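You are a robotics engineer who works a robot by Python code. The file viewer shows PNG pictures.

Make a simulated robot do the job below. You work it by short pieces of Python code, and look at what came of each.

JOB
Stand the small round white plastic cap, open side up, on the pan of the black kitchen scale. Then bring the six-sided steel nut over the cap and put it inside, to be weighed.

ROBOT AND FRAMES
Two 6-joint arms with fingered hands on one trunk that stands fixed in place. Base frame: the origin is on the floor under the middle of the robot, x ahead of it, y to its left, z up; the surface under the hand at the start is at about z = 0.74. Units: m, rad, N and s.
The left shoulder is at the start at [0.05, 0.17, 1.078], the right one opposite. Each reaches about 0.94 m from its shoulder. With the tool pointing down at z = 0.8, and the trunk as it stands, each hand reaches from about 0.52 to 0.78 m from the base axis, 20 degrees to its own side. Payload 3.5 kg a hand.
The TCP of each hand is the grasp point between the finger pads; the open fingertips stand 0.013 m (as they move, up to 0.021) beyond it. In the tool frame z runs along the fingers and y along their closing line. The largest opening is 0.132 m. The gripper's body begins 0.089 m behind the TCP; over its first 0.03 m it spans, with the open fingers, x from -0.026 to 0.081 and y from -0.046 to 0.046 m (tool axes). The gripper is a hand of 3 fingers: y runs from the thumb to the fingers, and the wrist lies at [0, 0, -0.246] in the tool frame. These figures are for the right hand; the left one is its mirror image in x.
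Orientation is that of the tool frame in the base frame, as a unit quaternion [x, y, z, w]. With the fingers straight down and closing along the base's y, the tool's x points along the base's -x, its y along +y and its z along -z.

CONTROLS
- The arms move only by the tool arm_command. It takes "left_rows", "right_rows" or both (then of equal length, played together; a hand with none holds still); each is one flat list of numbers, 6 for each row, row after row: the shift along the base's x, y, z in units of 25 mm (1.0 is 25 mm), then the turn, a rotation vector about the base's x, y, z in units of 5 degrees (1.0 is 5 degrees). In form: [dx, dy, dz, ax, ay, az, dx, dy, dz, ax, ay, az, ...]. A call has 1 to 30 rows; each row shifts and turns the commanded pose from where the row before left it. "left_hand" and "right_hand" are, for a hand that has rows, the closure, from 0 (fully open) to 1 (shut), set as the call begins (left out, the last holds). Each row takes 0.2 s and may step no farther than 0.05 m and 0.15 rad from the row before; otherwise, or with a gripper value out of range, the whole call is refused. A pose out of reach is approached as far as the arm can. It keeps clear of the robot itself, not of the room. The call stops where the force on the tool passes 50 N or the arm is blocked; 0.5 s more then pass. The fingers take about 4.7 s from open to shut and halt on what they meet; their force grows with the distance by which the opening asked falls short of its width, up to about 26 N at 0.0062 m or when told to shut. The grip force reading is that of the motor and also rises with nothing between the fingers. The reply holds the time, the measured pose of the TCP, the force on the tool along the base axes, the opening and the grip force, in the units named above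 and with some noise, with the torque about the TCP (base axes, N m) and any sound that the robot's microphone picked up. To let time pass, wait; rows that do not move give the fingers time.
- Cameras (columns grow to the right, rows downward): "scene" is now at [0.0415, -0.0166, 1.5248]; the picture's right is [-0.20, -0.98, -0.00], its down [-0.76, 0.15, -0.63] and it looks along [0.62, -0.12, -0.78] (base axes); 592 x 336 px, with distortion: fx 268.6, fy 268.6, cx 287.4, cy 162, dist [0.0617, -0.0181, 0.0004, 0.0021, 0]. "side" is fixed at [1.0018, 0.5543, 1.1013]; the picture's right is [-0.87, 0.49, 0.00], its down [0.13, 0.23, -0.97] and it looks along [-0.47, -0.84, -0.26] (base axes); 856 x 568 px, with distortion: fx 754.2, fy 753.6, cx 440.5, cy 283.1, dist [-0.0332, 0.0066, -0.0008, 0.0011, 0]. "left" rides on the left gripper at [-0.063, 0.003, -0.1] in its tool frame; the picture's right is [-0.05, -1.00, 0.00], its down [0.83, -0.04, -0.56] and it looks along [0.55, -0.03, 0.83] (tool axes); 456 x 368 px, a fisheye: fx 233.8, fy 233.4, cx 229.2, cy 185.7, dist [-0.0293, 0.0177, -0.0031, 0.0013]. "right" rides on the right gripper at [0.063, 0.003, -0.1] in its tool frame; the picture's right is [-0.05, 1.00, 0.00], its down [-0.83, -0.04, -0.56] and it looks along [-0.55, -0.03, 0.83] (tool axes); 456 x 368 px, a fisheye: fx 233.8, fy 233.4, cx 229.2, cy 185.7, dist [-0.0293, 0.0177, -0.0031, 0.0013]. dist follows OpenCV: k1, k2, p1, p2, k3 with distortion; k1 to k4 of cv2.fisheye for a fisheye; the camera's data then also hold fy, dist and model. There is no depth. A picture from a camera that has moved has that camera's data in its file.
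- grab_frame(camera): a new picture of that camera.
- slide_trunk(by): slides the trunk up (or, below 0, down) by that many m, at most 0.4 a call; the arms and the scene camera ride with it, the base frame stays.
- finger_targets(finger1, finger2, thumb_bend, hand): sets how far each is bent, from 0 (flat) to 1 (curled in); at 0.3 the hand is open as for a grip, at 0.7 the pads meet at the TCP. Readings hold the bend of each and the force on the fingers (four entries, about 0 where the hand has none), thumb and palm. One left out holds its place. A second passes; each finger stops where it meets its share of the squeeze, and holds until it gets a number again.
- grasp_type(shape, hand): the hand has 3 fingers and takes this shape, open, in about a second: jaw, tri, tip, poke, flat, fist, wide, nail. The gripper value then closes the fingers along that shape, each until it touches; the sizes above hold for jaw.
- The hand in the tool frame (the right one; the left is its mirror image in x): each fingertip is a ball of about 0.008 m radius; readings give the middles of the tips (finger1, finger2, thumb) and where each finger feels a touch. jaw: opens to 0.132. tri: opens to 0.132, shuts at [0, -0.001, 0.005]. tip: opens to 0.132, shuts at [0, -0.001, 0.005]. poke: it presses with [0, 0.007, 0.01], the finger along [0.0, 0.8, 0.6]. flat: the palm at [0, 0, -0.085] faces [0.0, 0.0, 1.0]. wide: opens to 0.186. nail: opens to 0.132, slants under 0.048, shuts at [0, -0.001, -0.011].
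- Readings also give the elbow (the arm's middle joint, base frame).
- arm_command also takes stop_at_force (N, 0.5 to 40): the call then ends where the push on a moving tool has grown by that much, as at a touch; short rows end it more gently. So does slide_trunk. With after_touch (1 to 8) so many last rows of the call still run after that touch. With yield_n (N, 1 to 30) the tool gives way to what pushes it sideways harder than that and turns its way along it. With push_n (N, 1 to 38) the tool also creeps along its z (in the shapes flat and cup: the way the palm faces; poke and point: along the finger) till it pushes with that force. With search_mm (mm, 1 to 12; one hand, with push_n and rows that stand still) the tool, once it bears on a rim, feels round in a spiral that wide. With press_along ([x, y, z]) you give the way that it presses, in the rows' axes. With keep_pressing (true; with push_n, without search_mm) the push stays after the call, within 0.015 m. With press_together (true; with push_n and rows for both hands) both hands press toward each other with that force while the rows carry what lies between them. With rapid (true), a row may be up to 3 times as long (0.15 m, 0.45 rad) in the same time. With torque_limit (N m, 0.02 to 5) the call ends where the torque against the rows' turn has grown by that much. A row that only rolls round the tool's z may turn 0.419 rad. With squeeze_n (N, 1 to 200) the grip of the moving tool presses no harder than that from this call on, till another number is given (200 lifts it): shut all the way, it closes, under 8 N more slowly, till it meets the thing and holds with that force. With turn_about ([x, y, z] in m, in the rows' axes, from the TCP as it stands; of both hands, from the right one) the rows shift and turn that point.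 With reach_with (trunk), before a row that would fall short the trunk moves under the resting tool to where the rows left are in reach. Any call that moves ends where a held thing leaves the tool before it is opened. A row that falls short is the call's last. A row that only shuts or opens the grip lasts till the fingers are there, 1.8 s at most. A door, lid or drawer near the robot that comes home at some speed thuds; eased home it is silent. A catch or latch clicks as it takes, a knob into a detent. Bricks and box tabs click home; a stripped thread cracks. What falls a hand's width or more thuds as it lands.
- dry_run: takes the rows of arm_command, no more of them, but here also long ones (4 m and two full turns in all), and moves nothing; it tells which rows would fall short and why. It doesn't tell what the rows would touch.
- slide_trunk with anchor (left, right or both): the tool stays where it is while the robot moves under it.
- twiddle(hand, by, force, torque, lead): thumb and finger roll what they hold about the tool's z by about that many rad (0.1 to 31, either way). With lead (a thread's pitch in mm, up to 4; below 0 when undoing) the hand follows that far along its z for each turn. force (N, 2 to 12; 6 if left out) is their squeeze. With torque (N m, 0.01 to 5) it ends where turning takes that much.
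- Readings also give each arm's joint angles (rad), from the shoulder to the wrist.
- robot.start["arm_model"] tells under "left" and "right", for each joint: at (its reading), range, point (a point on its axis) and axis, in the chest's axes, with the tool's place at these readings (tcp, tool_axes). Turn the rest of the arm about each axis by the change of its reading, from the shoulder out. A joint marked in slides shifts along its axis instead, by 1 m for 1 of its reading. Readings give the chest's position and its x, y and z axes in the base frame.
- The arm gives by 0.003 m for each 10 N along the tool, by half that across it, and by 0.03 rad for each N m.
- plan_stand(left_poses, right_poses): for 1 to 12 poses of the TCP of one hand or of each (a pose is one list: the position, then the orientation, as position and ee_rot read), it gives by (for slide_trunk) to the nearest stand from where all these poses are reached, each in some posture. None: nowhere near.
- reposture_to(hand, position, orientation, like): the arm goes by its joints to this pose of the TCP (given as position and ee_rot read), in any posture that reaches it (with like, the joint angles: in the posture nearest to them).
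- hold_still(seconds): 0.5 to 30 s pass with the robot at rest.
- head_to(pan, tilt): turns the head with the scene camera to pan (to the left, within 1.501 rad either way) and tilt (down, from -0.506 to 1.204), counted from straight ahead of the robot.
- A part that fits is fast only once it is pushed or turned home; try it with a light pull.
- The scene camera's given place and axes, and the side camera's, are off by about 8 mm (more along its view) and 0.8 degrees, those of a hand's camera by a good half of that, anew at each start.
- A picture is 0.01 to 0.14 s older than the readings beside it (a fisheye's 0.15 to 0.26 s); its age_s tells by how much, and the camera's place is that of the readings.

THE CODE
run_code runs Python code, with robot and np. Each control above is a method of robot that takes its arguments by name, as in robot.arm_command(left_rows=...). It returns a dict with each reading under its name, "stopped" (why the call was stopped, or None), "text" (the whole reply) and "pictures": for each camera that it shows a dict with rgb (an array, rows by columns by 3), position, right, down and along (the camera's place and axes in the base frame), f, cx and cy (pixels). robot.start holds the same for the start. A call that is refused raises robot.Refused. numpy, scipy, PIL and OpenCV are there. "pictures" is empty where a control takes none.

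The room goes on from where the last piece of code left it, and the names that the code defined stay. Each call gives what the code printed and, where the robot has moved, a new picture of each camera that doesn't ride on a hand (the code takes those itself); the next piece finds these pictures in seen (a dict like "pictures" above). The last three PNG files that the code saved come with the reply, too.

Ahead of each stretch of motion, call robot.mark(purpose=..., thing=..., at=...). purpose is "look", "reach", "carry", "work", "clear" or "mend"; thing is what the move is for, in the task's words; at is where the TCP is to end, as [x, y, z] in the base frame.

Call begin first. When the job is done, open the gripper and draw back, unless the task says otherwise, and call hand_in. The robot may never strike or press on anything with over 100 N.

Request:
begin()

```text
The code runs in /workdir/runs/start0.
time_s: 0.0
left_position: [0.6259, 0.183, 1.063]
left_ee_rot: [0.0, 1.0, 0.0, 0.0]
left_wrist_force: [-0.2, -0.1, -0.2]
left_wrist_torque: [-0.01, -0.01, -0.03]
left_gripper_width: 0.1321
left_gripper_force: 0.0
left_shape: jaw
left_bend: [0.3, 0.3, 0.3]
left_finger forces: [0.0, 0.1, 0.1, 0.0, 0.0, 0.1]
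left_fingertips: [[-0.0128, 0.0741, 0.0058], [0.0119, 0.074, 0.0042], [-0.0005, -0.0759, 0.0034]]
left_joint angles: [0.023, 1.955, 0.0, 0.201, 0.0, -1.955, 1.548]
left_elbow: [0.5337, 0.1814, 1.2741]
right_position: [0.5576, -0.3719, 1.0184]
right_ee_rot: [-0.001, 1.0, 0.0, 0.0]
right_wrist_force: [0.4, -0.5, 0.3]
right_wrist_torque: [0.0, 0.0, -0.02]
right_gripper_width: 0.1321
right_gripper_force: 0.1
right_shape: jaw
right_bend: [0.3, 0.3, 0.3]
right_finger forces: [0.0, 0.1, 0.0, 0.0, 0.0, 0.0]
right_fingertips: [[0.012, 0.075, 0.0044], [-0.0123, 0.0741, 0.0042], [0.0002, -0.0748, 0.0043]]
right_joint angles: [0.377, 1.904, 0.0, 0.157, 0.0, -1.904, -1.948]
right_elbow: [0.4683, -0.336, 1.2324]
trunk travel left (down, up): [-0.563, 0.147]
chest position: [-0.0002, 0.0004, 1.0776]
chest axes: [[1.0, -0.0002, -0.0002], [0.0002, 1.0, 0.0002], [0.0002, -0.0002, 1.0]]
head pan, tilt: [-0.197, 0.888]
at 0 s; pictures: scene, side
```

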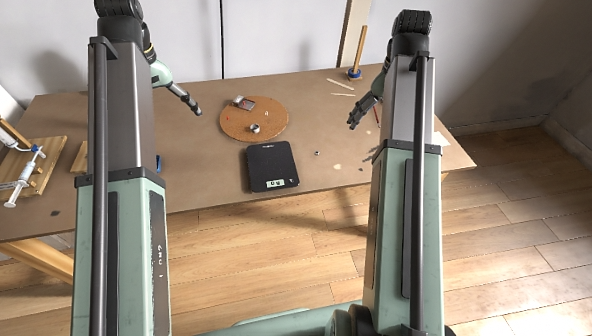

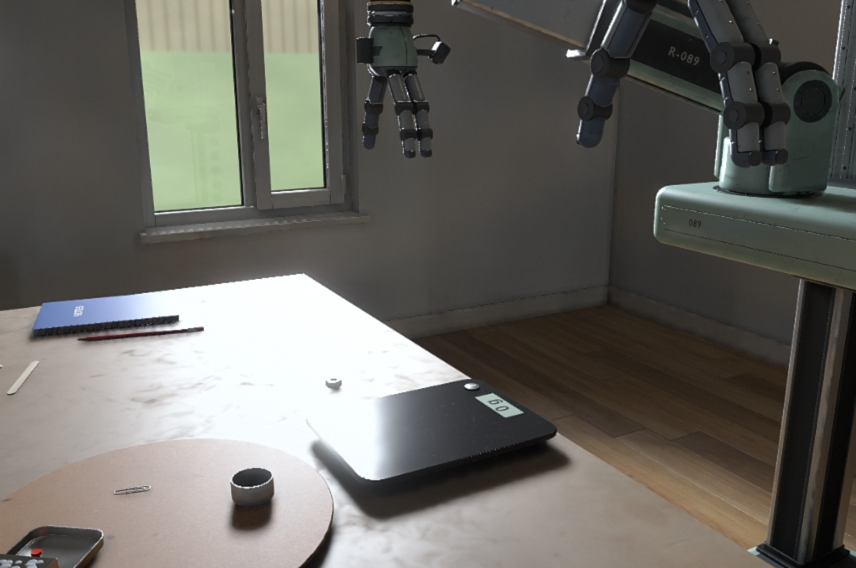

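```python
import cv2, json
from PIL import Image
print(robot.start.keys())
for k,v in robot.start['pictures'].items():
    print(k,{a:b for a,b in v.items() if a!='rgb'})
print(robot.start['arm_model'])
def crop(p,box,s,name):
    im=Image.fromarray(p['rgb']).crop(box)
    im=im.resize((im.width*s,im.height*s),Image.BICUBIC); im.save(name)
P=robot.start['pictures']
crop(P['scene'],(200,70,360,210),6,'a.png')
crop(P['side'],(0,330,580,568),2,'b.png')
f={c:robot.grab_frame(camera=c) for c in ['left','right']}
print(f['left'].keys())
Image.fromarray(np.hstack([f[c]['pictures'][c]['rgb'] for c in f])).save('c.png')
```

```text
dict_keys(['stopped', 'text', 'time_s', 'left_position', 'left_ee_rot', 'left_wrist_force', 'left_wrist_torque', 'left_gripper_width', 'left_gripper_force', 'left_shape', 'left_bend', 'left_finger forces', 'left_fingertips', 'left_joint angles', 'left_elbow', 'right_position', 'right_ee_rot', 'right_wrist_force', 'right_wrist_torque', 'right_gripper_width', 'right_gripper_force', 'right_shape', 'right_bend', 'right_finger forces', 'right_fingertips', 'right_joint angles', 'right_elbow', 'trunk travel left (down, up)', 'chest position', 'chest axes', 'head pan, tilt', 'pictures', 'arm_model'])
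scene {'position': array([ 0.0415, -0.0166,  1.5248]), 'right': array([-1.970e-01, -9.804e-01, -2.000e-04]), 'down': array([-0.7611,  0.153 , -0.6303]), 'along': array([ 0.618 , -0.124 , -0.7763]), 'f': 268.6, 'cx': 287.4, 'cy': 162.0, 'fy': 268.6, 'dist': array([ 0.0617, -0.0181,  0.0004,  0.0021,  0.    ]), 'model': 'radial', 'age_s': 0.085}
right {'position': array([ 0.4951, -0.3662,  1.1181]), 'right': array([ 0.053 ,  0.9986, -0.001 ]), 'down': array([ 0.8302, -0.0436,  0.5558]), 'along': array([ 0.555 , -0.0303, -0.8313]), 'f': 233.8, 'cx': 229.2, 'cy': 185.7, 'fy': 233.4, 'dist': array([-0.0293,  0.0177, -0.0031,  0.0013]), 'model': 'fisheye', 'age_s': 0.164}
left {'position': array([0.687 , 0.1854, 1.1632]), 'right': array([ 0.052 , -0.9987,  0.    ]), 'down': array([-0.8303, -0.0432,  0.5556]), 'along': array([-0.5549, -0.0289, -0.8314]), 'f': 233.8, 'cx': 229.2, 'cy': 185.7, 'fy': 233.4, 'dist': array([-0.0293,  0.0177, -0.0031,  0.0013]), 'model': 'fisheye', 'age_s': 0.217}
side {'position': array([1.0018, 0.5543, 1.1013]), 'right': array([-0.8711,  0.4912,  0.    ]), 'down': array([ 0.1284,  0.2277, -0.9652]), 'along': array([-0.4741, -0.8408, -0.2614]), 'f': 754.2, 'cx': 440.5, 'cy': 283.1, 'fy': 753.6, 'dist': array([-0.0332,  0.0066, -0.0008,  0.0011,  0.    ]), 'model': 'radial', 'age_s': 0.088}
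{'left': {'at': [0.02304, 1.95425, 0.00017, 0.20054, 0.0, -1.95425, 1.54758], 'range': [[-1.8675, 1.8675], [0.66323, 2.40855], [0.0, 0.0], [0.0, 0.27925], [-2.86234, 2.86234], [-2.00713, 2.00713], [-3.00197, 3.00197]], 'point': [[0.0498, 0.1702, -0.1293], [0.0498, 0.1702, 0.0007], [0.3279, 0.1766, 0.113], [0.5323, 0.1814, 0.1955], [0.5323, 0.1814, 0.1955], [0.625, 0.1835, 0.2329], [0.625, 0.1835, 0.1679]], 'axis': [[-0.0002, 0.0002, 1.0], [0.023, -0.9997, 0.0002], [0.0, 0.0, 0.0], [0.9271, 0.0214, 0.3743], [-0.9271, -0.0214, -0.3743], [0.023, -0.9997, 0.0002], [-0.0002, 0.0002, 1.0]], 'slides': [False, False, False, True, False, False, False], 'tcp': [0.6251, 0.1834, -0.0134], 'tool_axes': [[-1.0, 0.0002, -0.0002], [0.0002, 1.0, -0.0002], [0.0002, -0.0002, -1.0]]}, 'right': {'at': [0.37664, 1.90363, 0.0, 0.15708, 0.0, -1.90363, -1.94709], 'range': [[-1.8675, 1.8675], [0.66323, 2.40855], [0.0, 0.0], [0.0, 0.27925], [-2.86234, 2.86234], [-2.00713, 2.00713], [-3.00197, 3.00197]], 'point': [[0.0498, -0.1698, -0.1292], [0.0498, -0.1698, 0.0008], [0.3134, -0.274, 0.0989], [0.4691, -0.3356, 0.1568], [0.4691, -0.3356, 0.1568], [0.5569, -0.3703, 0.1895], [0.557, -0.3703, 0.1245]], 'axis': [[0.0002, -0.0002, -1.0], [-0.3678, -0.9299, 0.0001], [0.0, 0.0, 0.0], [0.8788, -0.3475, 0.327], [0.8788, -0.3475, 0.327], [-0.3678, -0.9299, 0.0002], [0.0003, -0.0003, -1.0]], 'slides': [False, False, False, True, False, False, False], 'tcp': [0.557, -0.3704, -0.0569], 'tool_axes': [[-1.0, 0.0003, -0.0003], [0.0003, 1.0, -0.0003], [0.0003, -0.0003, -1.0]]}}
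dict_keys(['stopped', 'text', 'taken', 'pictures'])
at 0 s; pictures: a.png, b.png, c.png
```

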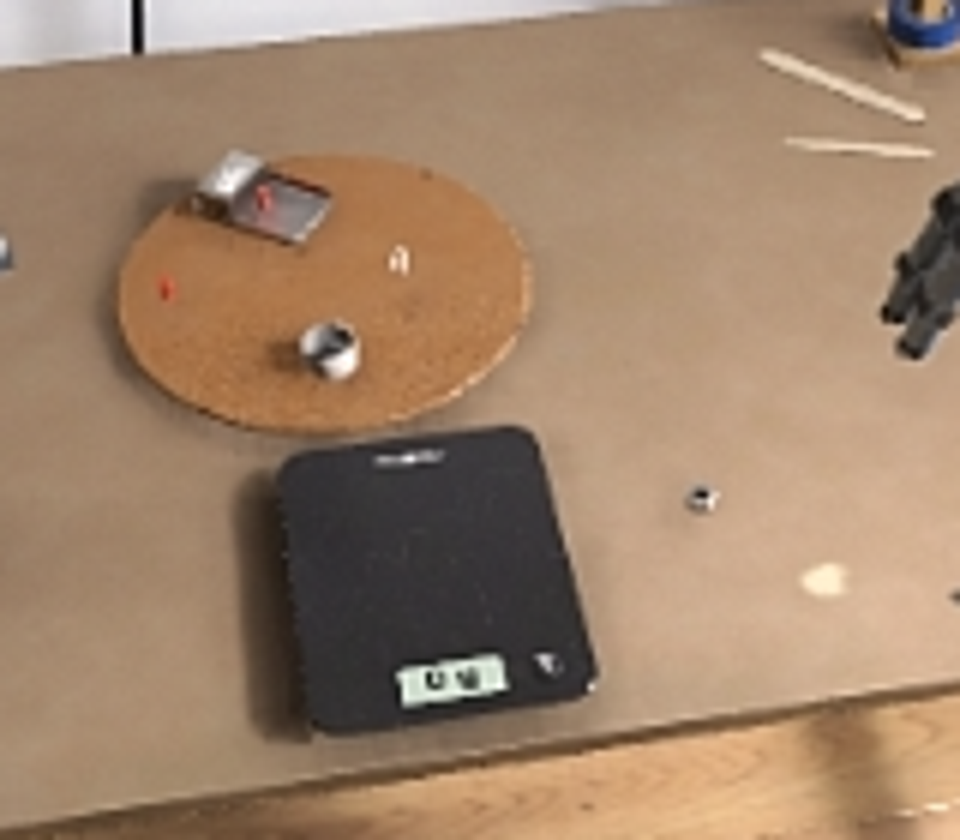

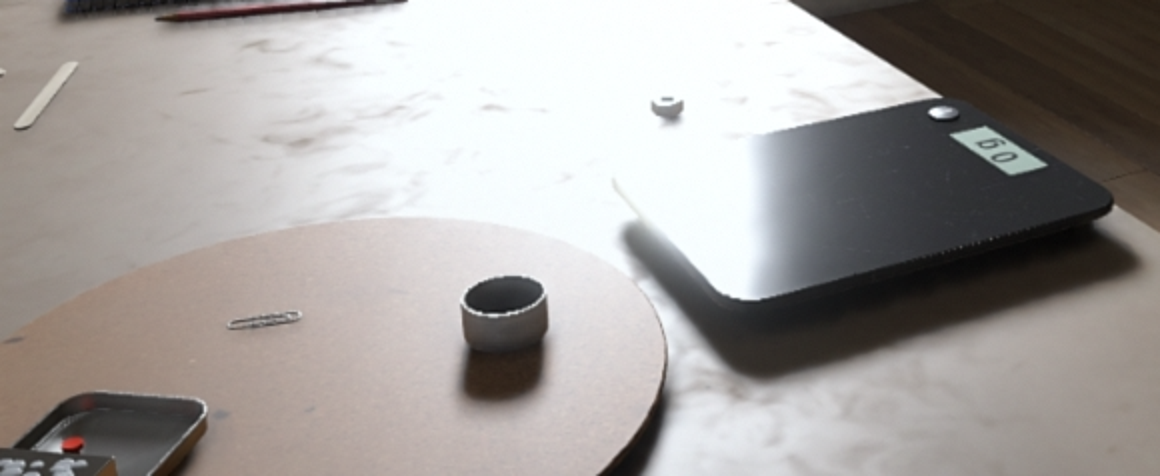

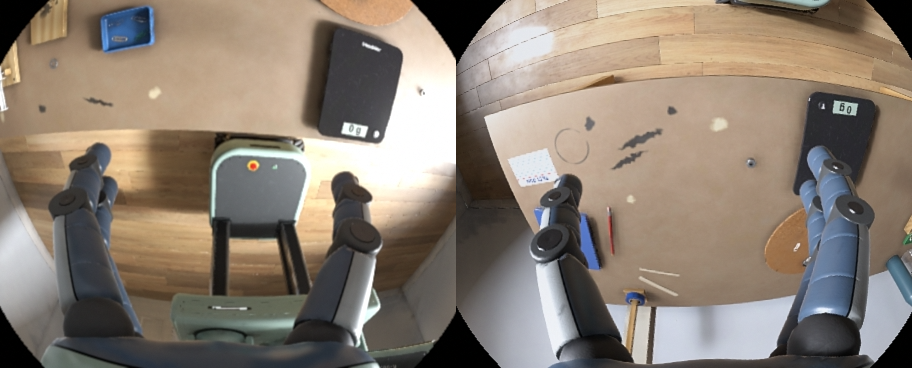

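```python
from scipy.spatial.transform import Rotation as Ro
def K(p): return np.array([[p['f'],0,p['cx']],[0,p.get('fy',p['f']),p['cy']],[0,0,1.]])
def Rm(p): return np.array([p['right'],p['down'],p['along']]).T
def ray(p,uv):
    a=np.array([[uv]],float)
    if p['model']=='fisheye': n=cv2.fisheye.undistortPoints(a,K(p),np.array(p['dist'])[:4])
    else: n=cv2.undistortPoints(a,K(p),np.array(p['dist']))
    d=Rm(p)@np.array([*n.ravel(),1.]); return np.array(p['position']),d/np.linalg.norm(d)
def onz(p,uv,z):
    o,d=ray(p,uv); return o+d*(z-o[2])/d[2]
def proj(p,X):
    X=np.atleast_2d(np.array(X,float)); c=(X-p['position'])@Rm(p)
    if p['model']=='fisheye': u,_=cv2.fisheye.projectPoints(c[:,None,:].copy(),np.zeros(3),np.zeros(3),K(p),np.array(p['dist'])[:4])
    else: u,_=cv2.projectPoints(c,np.zeros(3),np.zeros(3),K(p),np.array(p['dist']))
    return u.reshape(-1,2)
def tri(obs):
    A=np.zeros((3,3));b=np.zeros(3);rs=[ray(p,uv) for p,uv in obs]
    for o,d in rs:
        M=np.eye(3)-np.outer(d,d);A+=M;b+=M@o
    X=np.linalg.solve(A,b)
    return X,[np.round((np.eye(3)-np.outer(d,d))@(X-o),4) for o,d in rs]
def zoom(p,c,r,s):
    im=Image.fromarray(p['rgb']).crop((int(c[0])-r,int(c[1])-r,int(c[0])+r,int(c[1])+r)).resize((2*r*s,2*r*s),Image.BICUBIC)
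    return np.array(im)
np.set_printoptions(precision=4,suppress=True)
S,D=P['scene'],P['side'];L=f['left']['pictures']['left'];Rr=f['right']['pictures']['right']
print('nut',tri([(S,(316.6,152.6)),(D,(333.3,382)),(Rr,(294.5,162)),(L,(421.5,91))]))
print('nut',tri([(S,(316.6,152.6)),(D,(333.3,382))]))
print('cap top',tri([(S,(254.6,126.8)),(D,(252,478))]))
print('button',tri([(S,(291,180.2)),(D,(471.5,386)),(Rr,(366.5,104.5)),(L,(376.5,134))]))
print('disp',tri([(S,(275,183)),(D,(499,405)),(Rr,(389,107)),(L,(354,129.5))]))
Image.fromarray(np.vstack([np.hstack([zoom(D,(333,382),20,12),zoom(D,(252,486),30,8)]),np.hstack([zoom(Rr,(294,162),20,12),zoom(L,(421,91),20,12)])])).save('a.png')
crop(Rr,(228,60,456,300),4,'b.png')
crop(L,(0,0,456,170),3,'c.png')
```

```text
nut (array([ 0.6919, -0.258 ,  0.7418]), [array([0.0027, 0.0037, 0.001 ]), array([-0.0022,  0.0012, -0.0008]), array([-0.0055, -0.0017, -0.0035]), array([ 0.0051, -0.0032,  0.0033])])
nut (array([ 0.6916, -0.2629,  0.7398]), [array([ 0.0008, -0.0007,  0.0009]), array([-0.0008,  0.0007, -0.0009])])
cap top (array([ 0.8555, -0.0433,  0.7631]), [array([-0.0001,  0.0001, -0.0001]), array([ 0.0001, -0.0001,  0.0001])])
button (array([ 0.5709, -0.1336,  0.7596]), [array([0.0019, 0.0016, 0.001 ]), array([-0.0017,  0.0004,  0.0012]), array([-0.0058, -0.0006, -0.0017]), array([ 0.0056, -0.0015, -0.0005])])
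disp (array([ 0.5712, -0.0768,  0.7568]), [array([0.0012, 0.002 , 0.0007]), array([-0.0009,  0.0006,  0.    ]), array([-0.0061,  0.0005, -0.001 ]), array([ 0.0058, -0.0031,  0.0003])])
at 0 s; pictures: a.png, b.png, c.png
```

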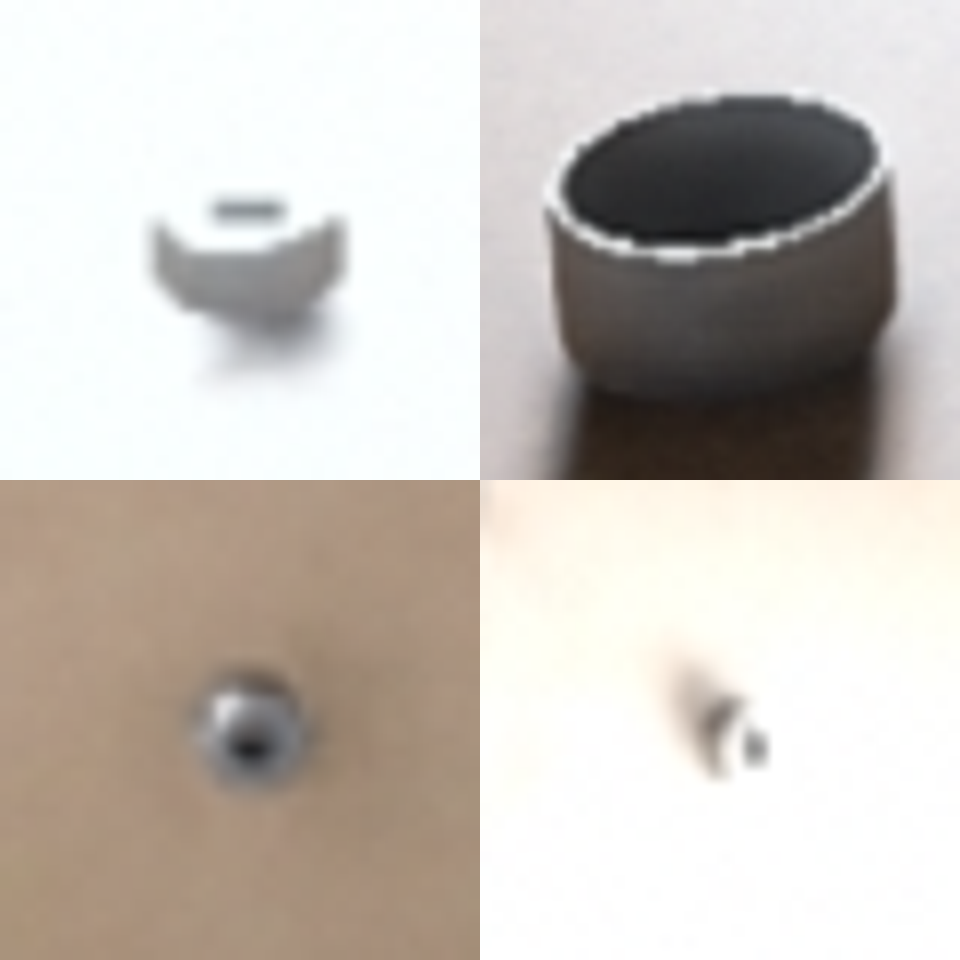

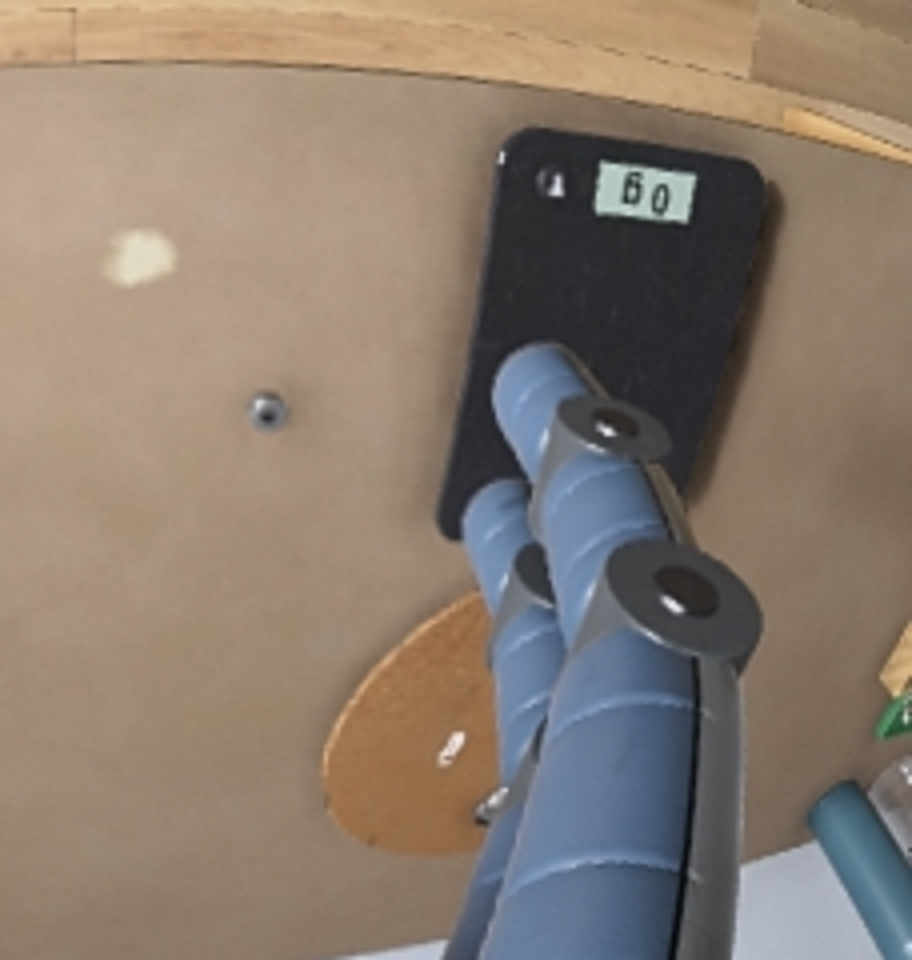

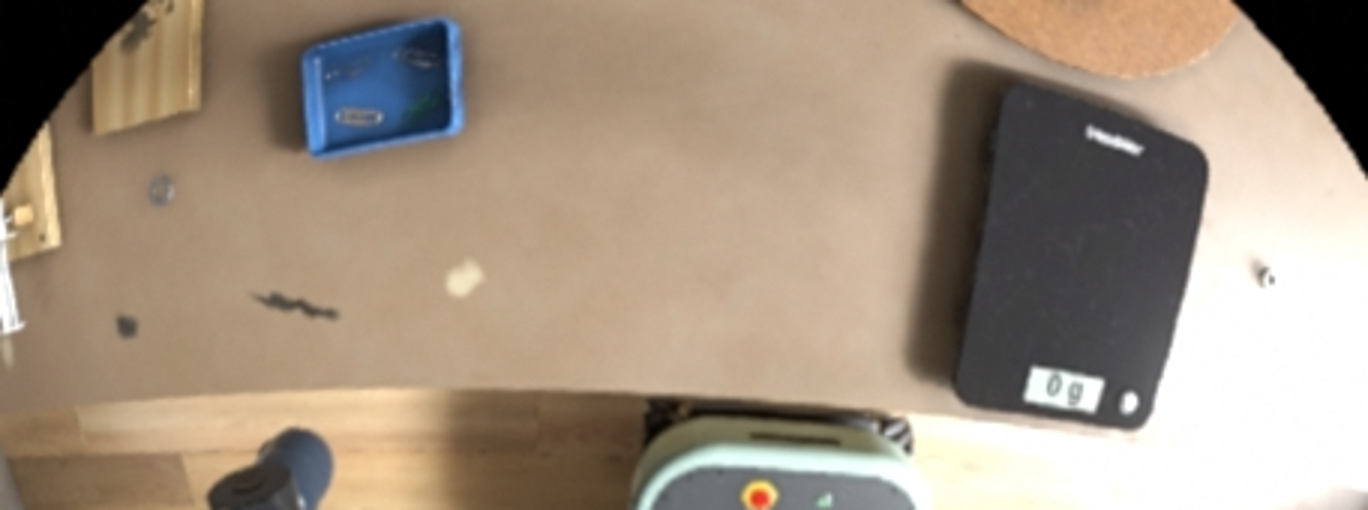

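```python
def avg(cam,n=6):
    fs=[robot.grab_frame(camera=cam)['pictures'][cam] for i in range(n)]
    p=dict(fs[-1]); p['rgb']=np.mean([q['rgb'] for q in fs],0).round().astype(np.uint8)
    for k in ['position','right','down','along']: p[k]=np.mean([q[k] for q in fs],0)
    return p
S0,D0,L0,R0=[avg(c) for c in ['scene','side','left','right']]
print(L0['position'],L['position'],R0['position'],Rr['position'])
crop(S0,(0,40,500,260),3,'a.png')
Image.fromarray(np.hstack([zoom(L0,(54,63),20,12),zoom(L0,(127,30),30,8),zoom(R0,(294,162),20,12)])).save('b.png')
# scale corners
for nm,uv in dict(fl=(246,146),fr=(288,140.5),nr=(300,185.5),nl=(251.5,192)).items(): print(nm,onz(S0,uv,0.758))
def toolR(yaw,tilt,roll=0):
    return Ro.from_euler('z',yaw,degrees=True)*Ro.from_euler('y',-tilt,degrees=True)*Ro.from_quat([0,1,0,0])*Ro.from_euler('z',roll,degrees=True)
for tilt in [30,34,38,42]:
    for h,yaw in [('left',-15),('right',9)]:
        r=robot.plan_stand(**{h+'_poses':[[0.855,-0.043,0.76,*toolR(yaw,tilt).as_quat()],[0.855,-0.043,0.81,*toolR(yaw,tilt).as_quat()],[0.67,-0.08,0.775,*toolR(yaw,tilt).as_quat()]]})
        print(tilt,h,r['text'])
```

```text
[0.687  0.1854 1.1632] [0.687  0.1854 1.1632] [ 0.4951 -0.3662  1.1181] [ 0.4951 -0.3662  1.1181]
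fl [0.7615 0.002  0.758 ]
fr [ 0.7582 -0.1628  0.758 ]
nr [ 0.5416 -0.161   0.758 ]
nl [0.5482 0.0051 0.758 ]
30 left by: None
30 right by: None
34 left by: None
34 right by: None
38 left by: None
38 right by: None
42 left by: None
42 right by: -0.1
at 0 s; pictures: scene, side, a.png, b.png
```

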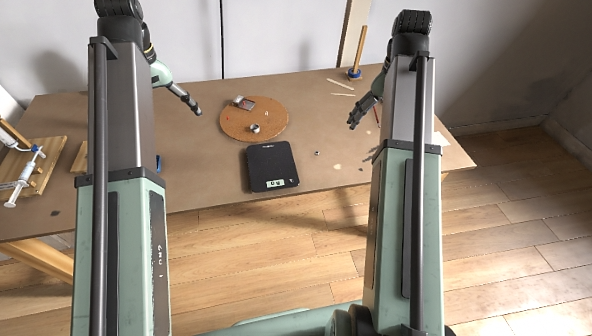

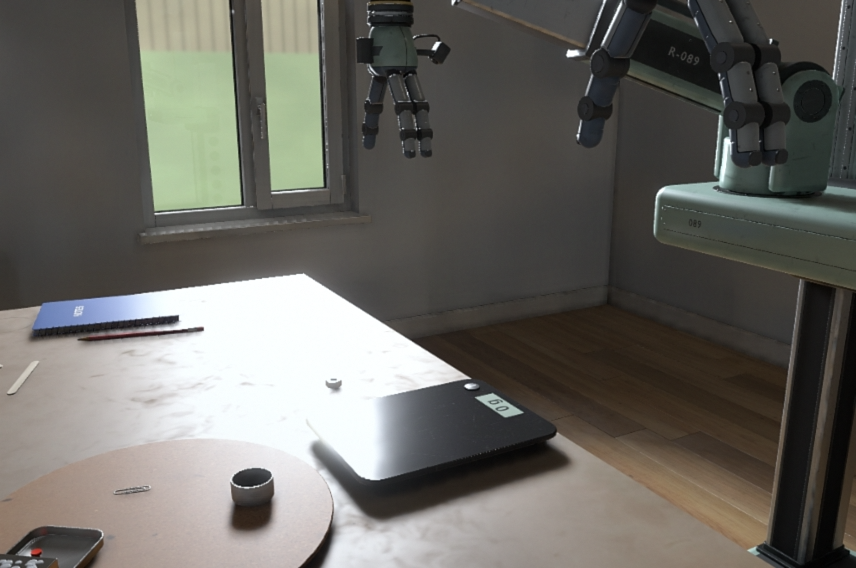

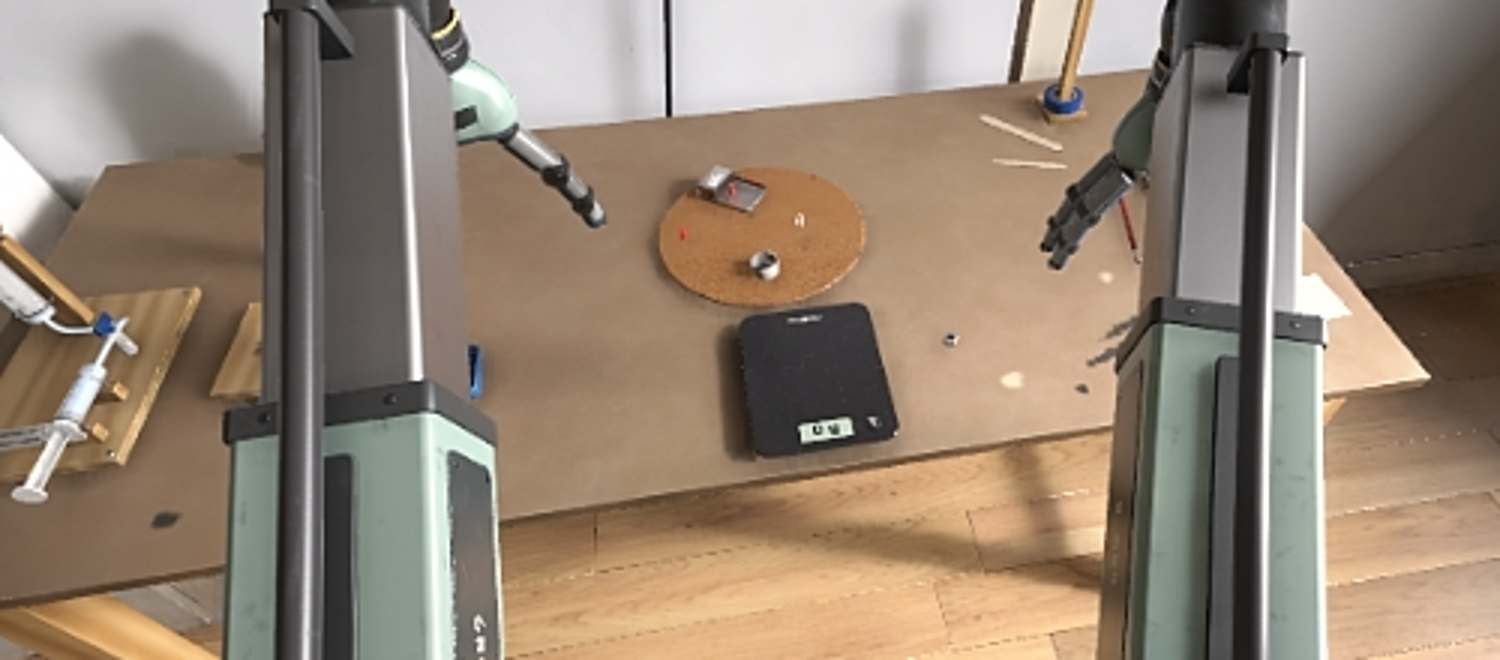

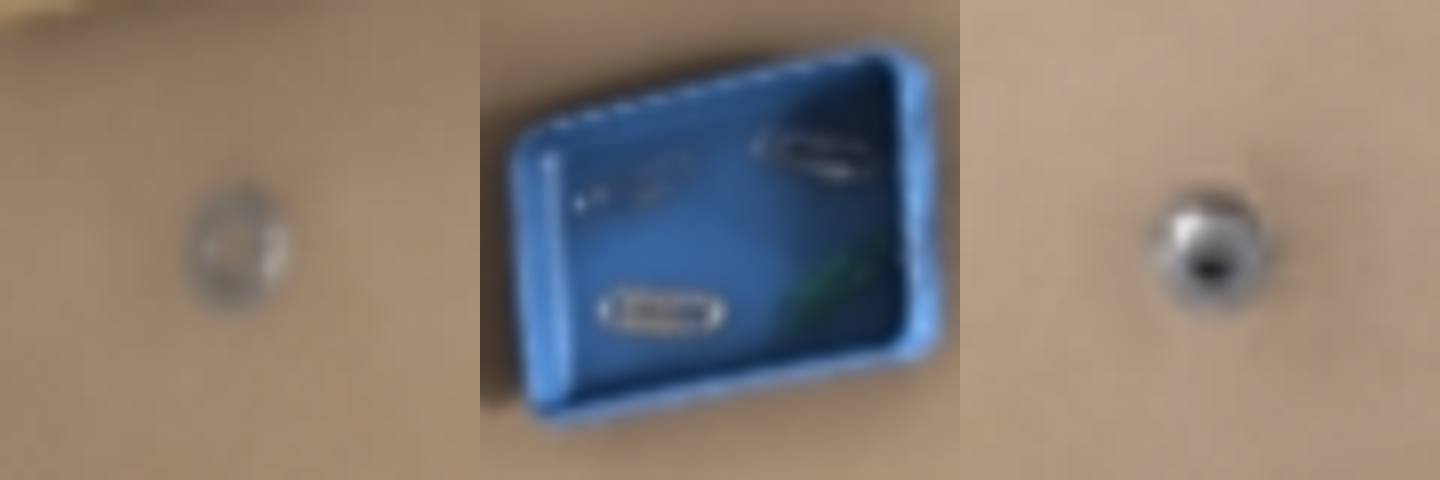

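```python
st=robot.start
def rows_between(p0,R0_,p1,R1_,n):
    dp=(np.array(p1)-np.array(p0))/n; dr=(R1_*R0_.inv()).as_rotvec()/n
    return list(np.r_[dp/0.025,np.degrees(dr)/5])*n
for h,yaw in [('left',-15),('right',9)]:
    for tilt in [30,35,40,45,50]:
        Rt=toolR(yaw,tilt)
        rows=rows_between(st[h+'_position'],Ro.from_quat(st[h+'_ee_rot']),[0.83,-0.043,0.82],Rt,2)+rows_between([0.83,-0.043,0.82],Rt,[0.855,-0.043,0.757],Rt,1)+rows_between([0.855,-0.043,0.757],Rt,[0.85,-0.043,0.80],Rt,1)+rows_between([0.85,-0.043,0.80],Rt,[0.67,-0.08,0.775],Rt,1)
        r=robot.dry_run(**{h+'_rows':[float(x) for x in rows]})
        print(h,tilt,r['text'])
        print('   ',[robot.plan_stand(**{h+'_poses':[[*pp,*Rt.as_quat()]]})['text'] for pp in [[0.855,-0.043,0.757],[0.67,-0.08,0.775]]])
```

```text
left 30 left hand would fall short: row 3, 4 (row 3: joint 3 at its end (1 is at the shoulder); short by 0.042 m and 0.0 rad; another posture of the arm reaches the last pose; with reach_with the robot looks for a place from which the rows are in reach)
left fingertips at the last pose, as now bent (base frame): [[0.701, -0.012, 0.777], [0.681, -0.006, 0.765], [0.652, -0.153, 0.772]]
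    ['by: None', 'by: 0.0']
left 35 left hand would fall short: row 3 (row 3: joint 3 at its end (1 is at the shoulder); short by 0.006 m and 0.0 rad; another posture of the arm reaches the last pose; with reach_with the robot looks for a place from which the rows are in reach)
left fingertips at the last pose, as now bent (base frame): [[0.701, -0.012, 0.778], [0.682, -0.006, 0.765], [0.652, -0.153, 0.772]]
    ['by: None', 'by: 0.0']
left 40 every row is in reach
left fingertips at the last pose, as now bent (base frame): [[0.7, -0.012, 0.779], [0.683, -0.007, 0.764], [0.652, -0.153, 0.772]]
    ['by: None', 'by: 0.0']
left 45 every row is in reach
left fingertips at the last pose, as now bent (base frame): [[0.7, -0.011, 0.781], [0.684, -0.007, 0.764], [0.653, -0.153, 0.773]]
    ['by: -0.1', 'by: 0.0']
left 50 every row is in reach
left fingertips at the last pose, as now bent (base frame): [[0.7, -0.011, 0.782], [0.685, -0.007, 0.763], [0.653, -0.153, 0.773]]
    ['by: -0.1', 'by: 0.0']
right 30 every row is in reach
right fingertips at the last pose, as now bent (base frame): [[0.65, -0.007, 0.766], [0.671, -0.004, 0.778], [0.683, -0.152, 0.773]]
    ['by: None', 'by: 0.0']
right 35 every row is in reach
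right fingertips at the last pose, as now bent (base frame): [[0.651, -0.007, 0.766], [0.671, -0.004, 0.78], [0.683, -0.152, 0.773]]
    ['by: None', 'by: 0.0']
right 40 every row is in reach
right fingertips at the last pose, as now bent (base frame): [[0.652, -0.006, 0.765], [0.67, -0.004, 0.781], [0.684, -0.152, 0.773]]
    ['by: -0.1', 'by: 0.0']
right 45 every row is in reach
right fingertips at the last pose, as now bent (base frame): [[0.653, -0.006, 0.765], [0.67, -0.004, 0.782], [0.684, -0.152, 0.774]]
    ['by: -0.1', 'by: 0.0']
right 50 every row is in reach
right fingertips at the last pose, as now bent (base frame): [[0.654, -0.006, 0.764], [0.67, -0.004, 0.783], [0.684, -0.152, 0.774]]
    ['by: -0.1', 'by: 0.0']
at 0 s; pictures: scene, side
```

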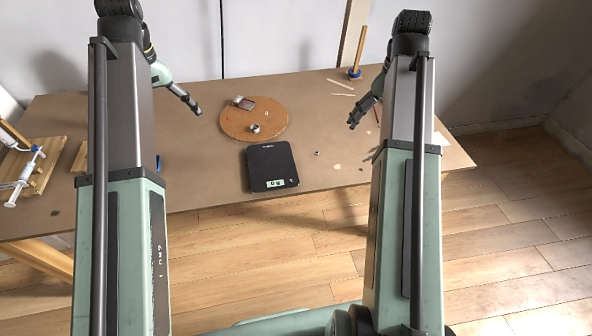

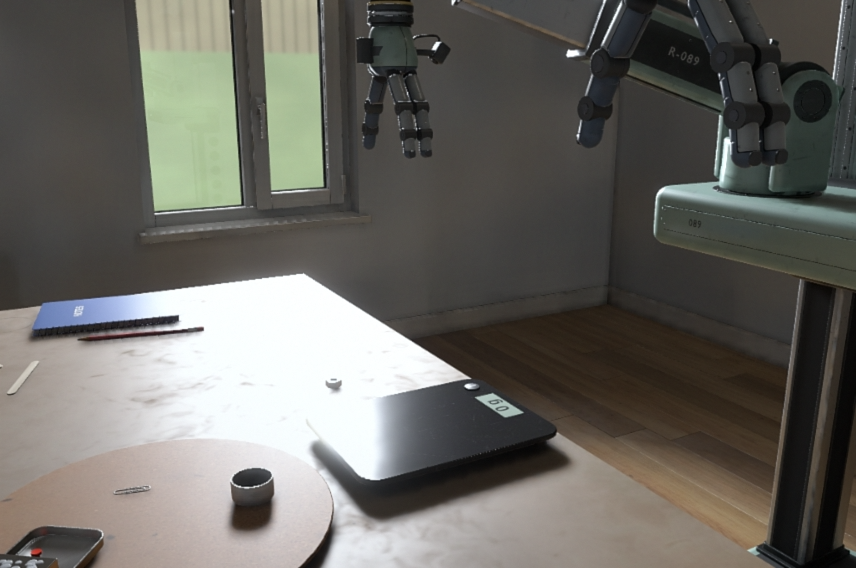

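```python
robot.mark(purpose="reach",thing="small round white plastic cap",at=[0.853,-0.043,0.758])
r=robot.grasp_type(shape='tip',hand='left')
print(r['text'])
L1=avg('left')
crop(L1,(0,0,456,368),2,'a.png')
```

```text
time_s: 0.9
left_position: [0.6261, 0.1829, 1.0632]
left_ee_rot: [0.0, 1.0, 0.0, 0.0]
left_wrist_force: [0.1, 0.0, 0.0]
left_wrist_torque: [-0.01, 0.0, 0.01]
left_gripper_width: 0.1321
left_gripper_force: 0.1
left_shape: tip
left_bend: [0.3, 0.3, 0.3]
left_finger forces: [0.1, 0.0, 0.0, 0.0, 0.1, 0.0]
left_fingertips: [[-0.0128, 0.0741, 0.0058], [0.0119, 0.074, 0.0042], [-0.0005, -0.0759, 0.0034]]
left_joint angles: [0.023, 1.955, 0.0, 0.201, 0.0, -1.955, 1.548]
left_elbow: [0.5337, 0.1814, 1.2741]
right_position: [0.5579, -0.3721, 1.0185]
right_ee_rot: [-0.001, 1.0, 0.0, 0.0]
right_wrist_force: [0.7, -0.2, 0.8]
right_wrist_torque: [0.02, -0.01, 0.02]
right_gripper_width: 0.1321
right_gripper_force: 0.0
right_shape: jaw
right_bend: [0.3, 0.3, 0.3]
right_finger forces: [0.1, 0.0, 0.1, 0.0, 0.0, 0.0]
right_fingertips: [[0.012, 0.075, 0.0044], [-0.0123, 0.0741, 0.0042], [0.0002, -0.0748, 0.0043]]
right_joint angles: [0.377, 1.904, 0.0, 0.157, 0.0, -1.904, -1.948]
right_elbow: [0.4698, -0.3354, 1.237]
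trunk travel left (down, up): [-0.563, 0.147]
chest position: [-0.0002, 0.0004, 1.0776]
chest axes: [[1.0, 0.0, -0.0002], [0.0, 1.0, 0.0002], [0.0002, -0.0002, 1.0]]
head pan, tilt: [-0.197, 0.888]
at 1 s; pictures: scene, side, a.png
```

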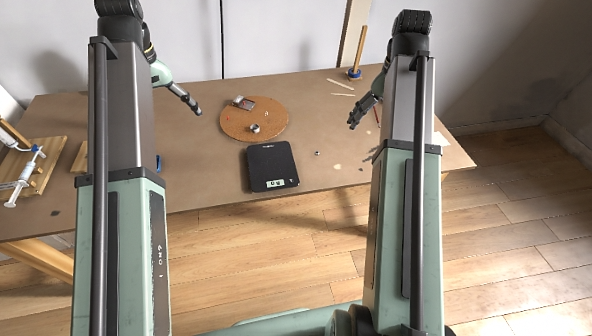

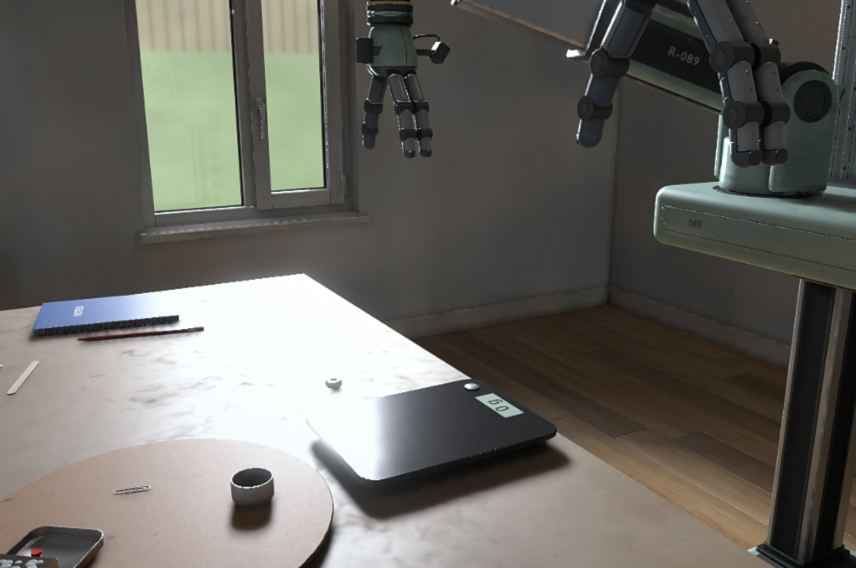

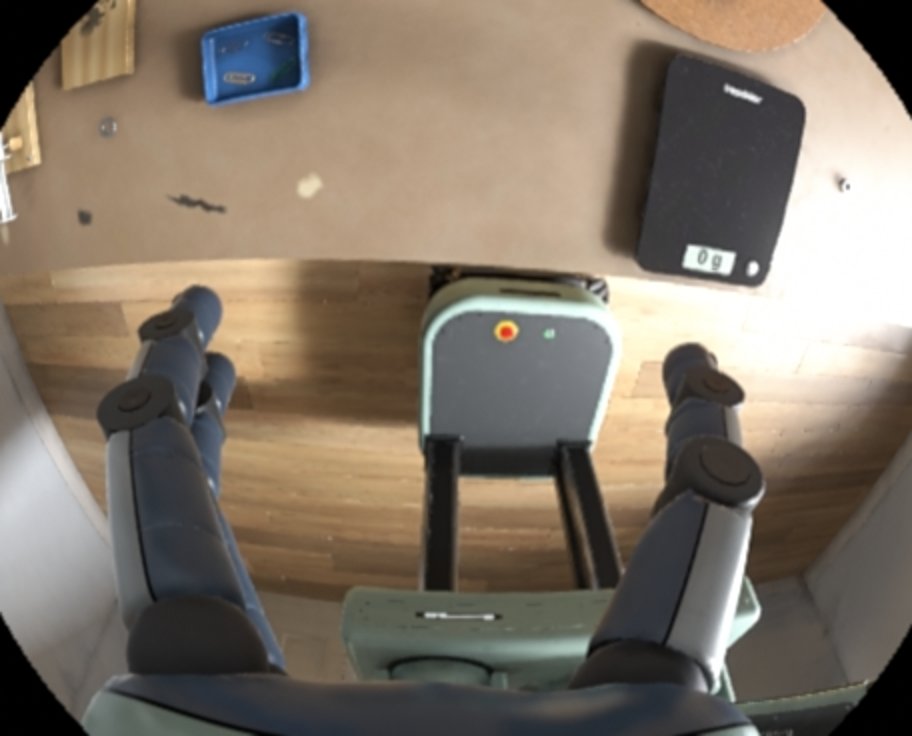

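```python
from scipy.spatial.transform import Slerp
from scipy.interpolate import CubicSpline
cmd={'p':np.array(r['right_position']),'R':Ro.from_quat([0,1,0,0])}
def path_rows(p1,R1,n,via=None):
    p0,R0_=cmd['p'],cmd['R']
    t=np.linspace(0,1,n+1); s=0.5-0.5*np.cos(np.pi*t) if n>2 else t
    C=[p0]+[np.array(v,float) for v in (via or [])]+[np.array(p1,float)]
    from math import comb
    m=len(C)-1
    ps=sum(comb(m,i)*np.outer(s**i*(1-s)**(m-i),C[i]) for i in range(m+1))
    rv=(R1*R0_.inv()).as_rotvec()
    rows=np.c_[np.diff(ps,axis=0)/0.025,np.outer(np.diff(s),np.degrees(rv)/5)]
    return [float(x) for x in rows.ravel()]
def show(r):
    print('stopped',r['stopped'])
    for l in r['text'].split('\n'):
        if not l.startswith(('left','chest axes','head','trunk')): print(l)
def go(p1,R1=None,n=10,via=None,hand=None,extra=0,**kw):
    R1=cmd['R'] if R1 is None else R1
    rows=path_rows(p1,R1,n,via)+[0.]*6*extra
    if hand is not None: kw['right_hand']=hand
    r=robot.arm_command(right_rows=rows,**kw)
    cmd['p']=np.array(p1,float);cmd['R']=R1
    if r['stopped'] or 'push_n' in kw: cmd['p']=np.array(r['right_position'])
    show(r); return r
Rg=toolR(9,32,7)
tipsT=np.array([[0.012,0.0245,0.005],[-0.012,0.0245,0.005],[0,-0.026,0.004]])
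print(Rg.apply(tipsT), toolR(9,32,-7).apply(tipsT))
pre=np.array([0.822,-0.048,0.818])
print(robot.dry_run(right_rows=path_rows(pre,Rg,20))['text'])
```

```text
[[-0.0089  0.0247 -0.009 ]
 [ 0.0115  0.025   0.0037]
 [ 0.0035 -0.0256 -0.0051]] [[-0.0134  0.021  -0.0121]
 [ 0.0061  0.0271  0.0005]
 [ 0.0088 -0.0247 -0.0017]]
every row is in reach
right fingertips at the last pose, as now bent (base frame): [[0.81, 0.027, 0.814], [0.83, 0.028, 0.826], [0.827, -0.121, 0.811]]
at 1 s; pictures: scene, side
```

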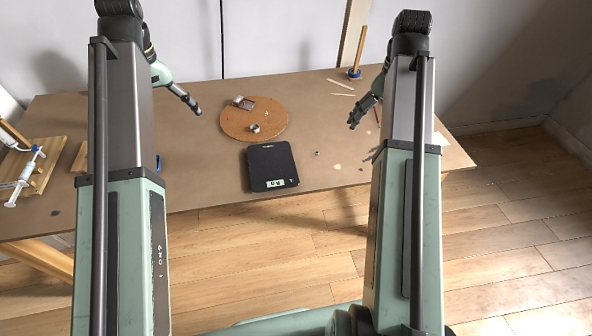

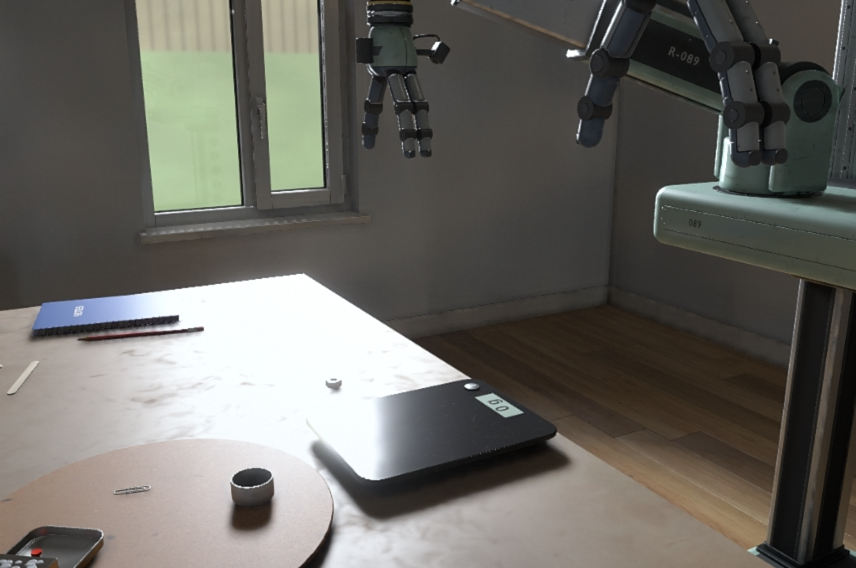

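```python
Rg=toolR(9,32,9)
robot.mark(purpose="reach",thing="small round white plastic cap",at=[0.853,-0.043,0.764])
r0=r
r1=go(pre,Rg,n=18,hand=0.53)
S1,D1,R1=[avg(c) for c in ['scene','side','right']]
crop(R1,(0,0,456,368),3,'a.png')
crop(D1,(150,320,400,540),5,'b.png')
```

```text
stopped None
time_s: 5.3
right_position: [0.8223, -0.047, 0.8177]
right_ee_rot: [0.001, 0.962, 0.042, 0.271]
right_wrist_force: [-0.3, 0.5, -1.2]
right_wrist_torque: [-0.01, 0.0, 0.0]
right_gripper_width: 0.0614
right_gripper_force: 0.1
right_shape: jaw
right_bend: [0.51, 0.51, 0.51]
right_finger forces: [0.1, 0.0, 0.0, 0.1, 0.0, 0.0]
right_fingertips: [[0.0116, 0.0389, 0.005], [-0.0124, 0.0394, 0.0049], [-0.0004, -0.0405, 0.0042]]
right_joint angles: [-0.161, 1.496, 0.0, 0.232, -0.007, -0.939, -1.405]
right_elbow: [0.596, -0.0813, 1.0357]
right joints allow a turn about the tool's z of: [4.363, -1.571]
chest position: [-0.0, 0.0007, 1.0776]
at 5 s; pictures: scene, side, a.png, b.png
```

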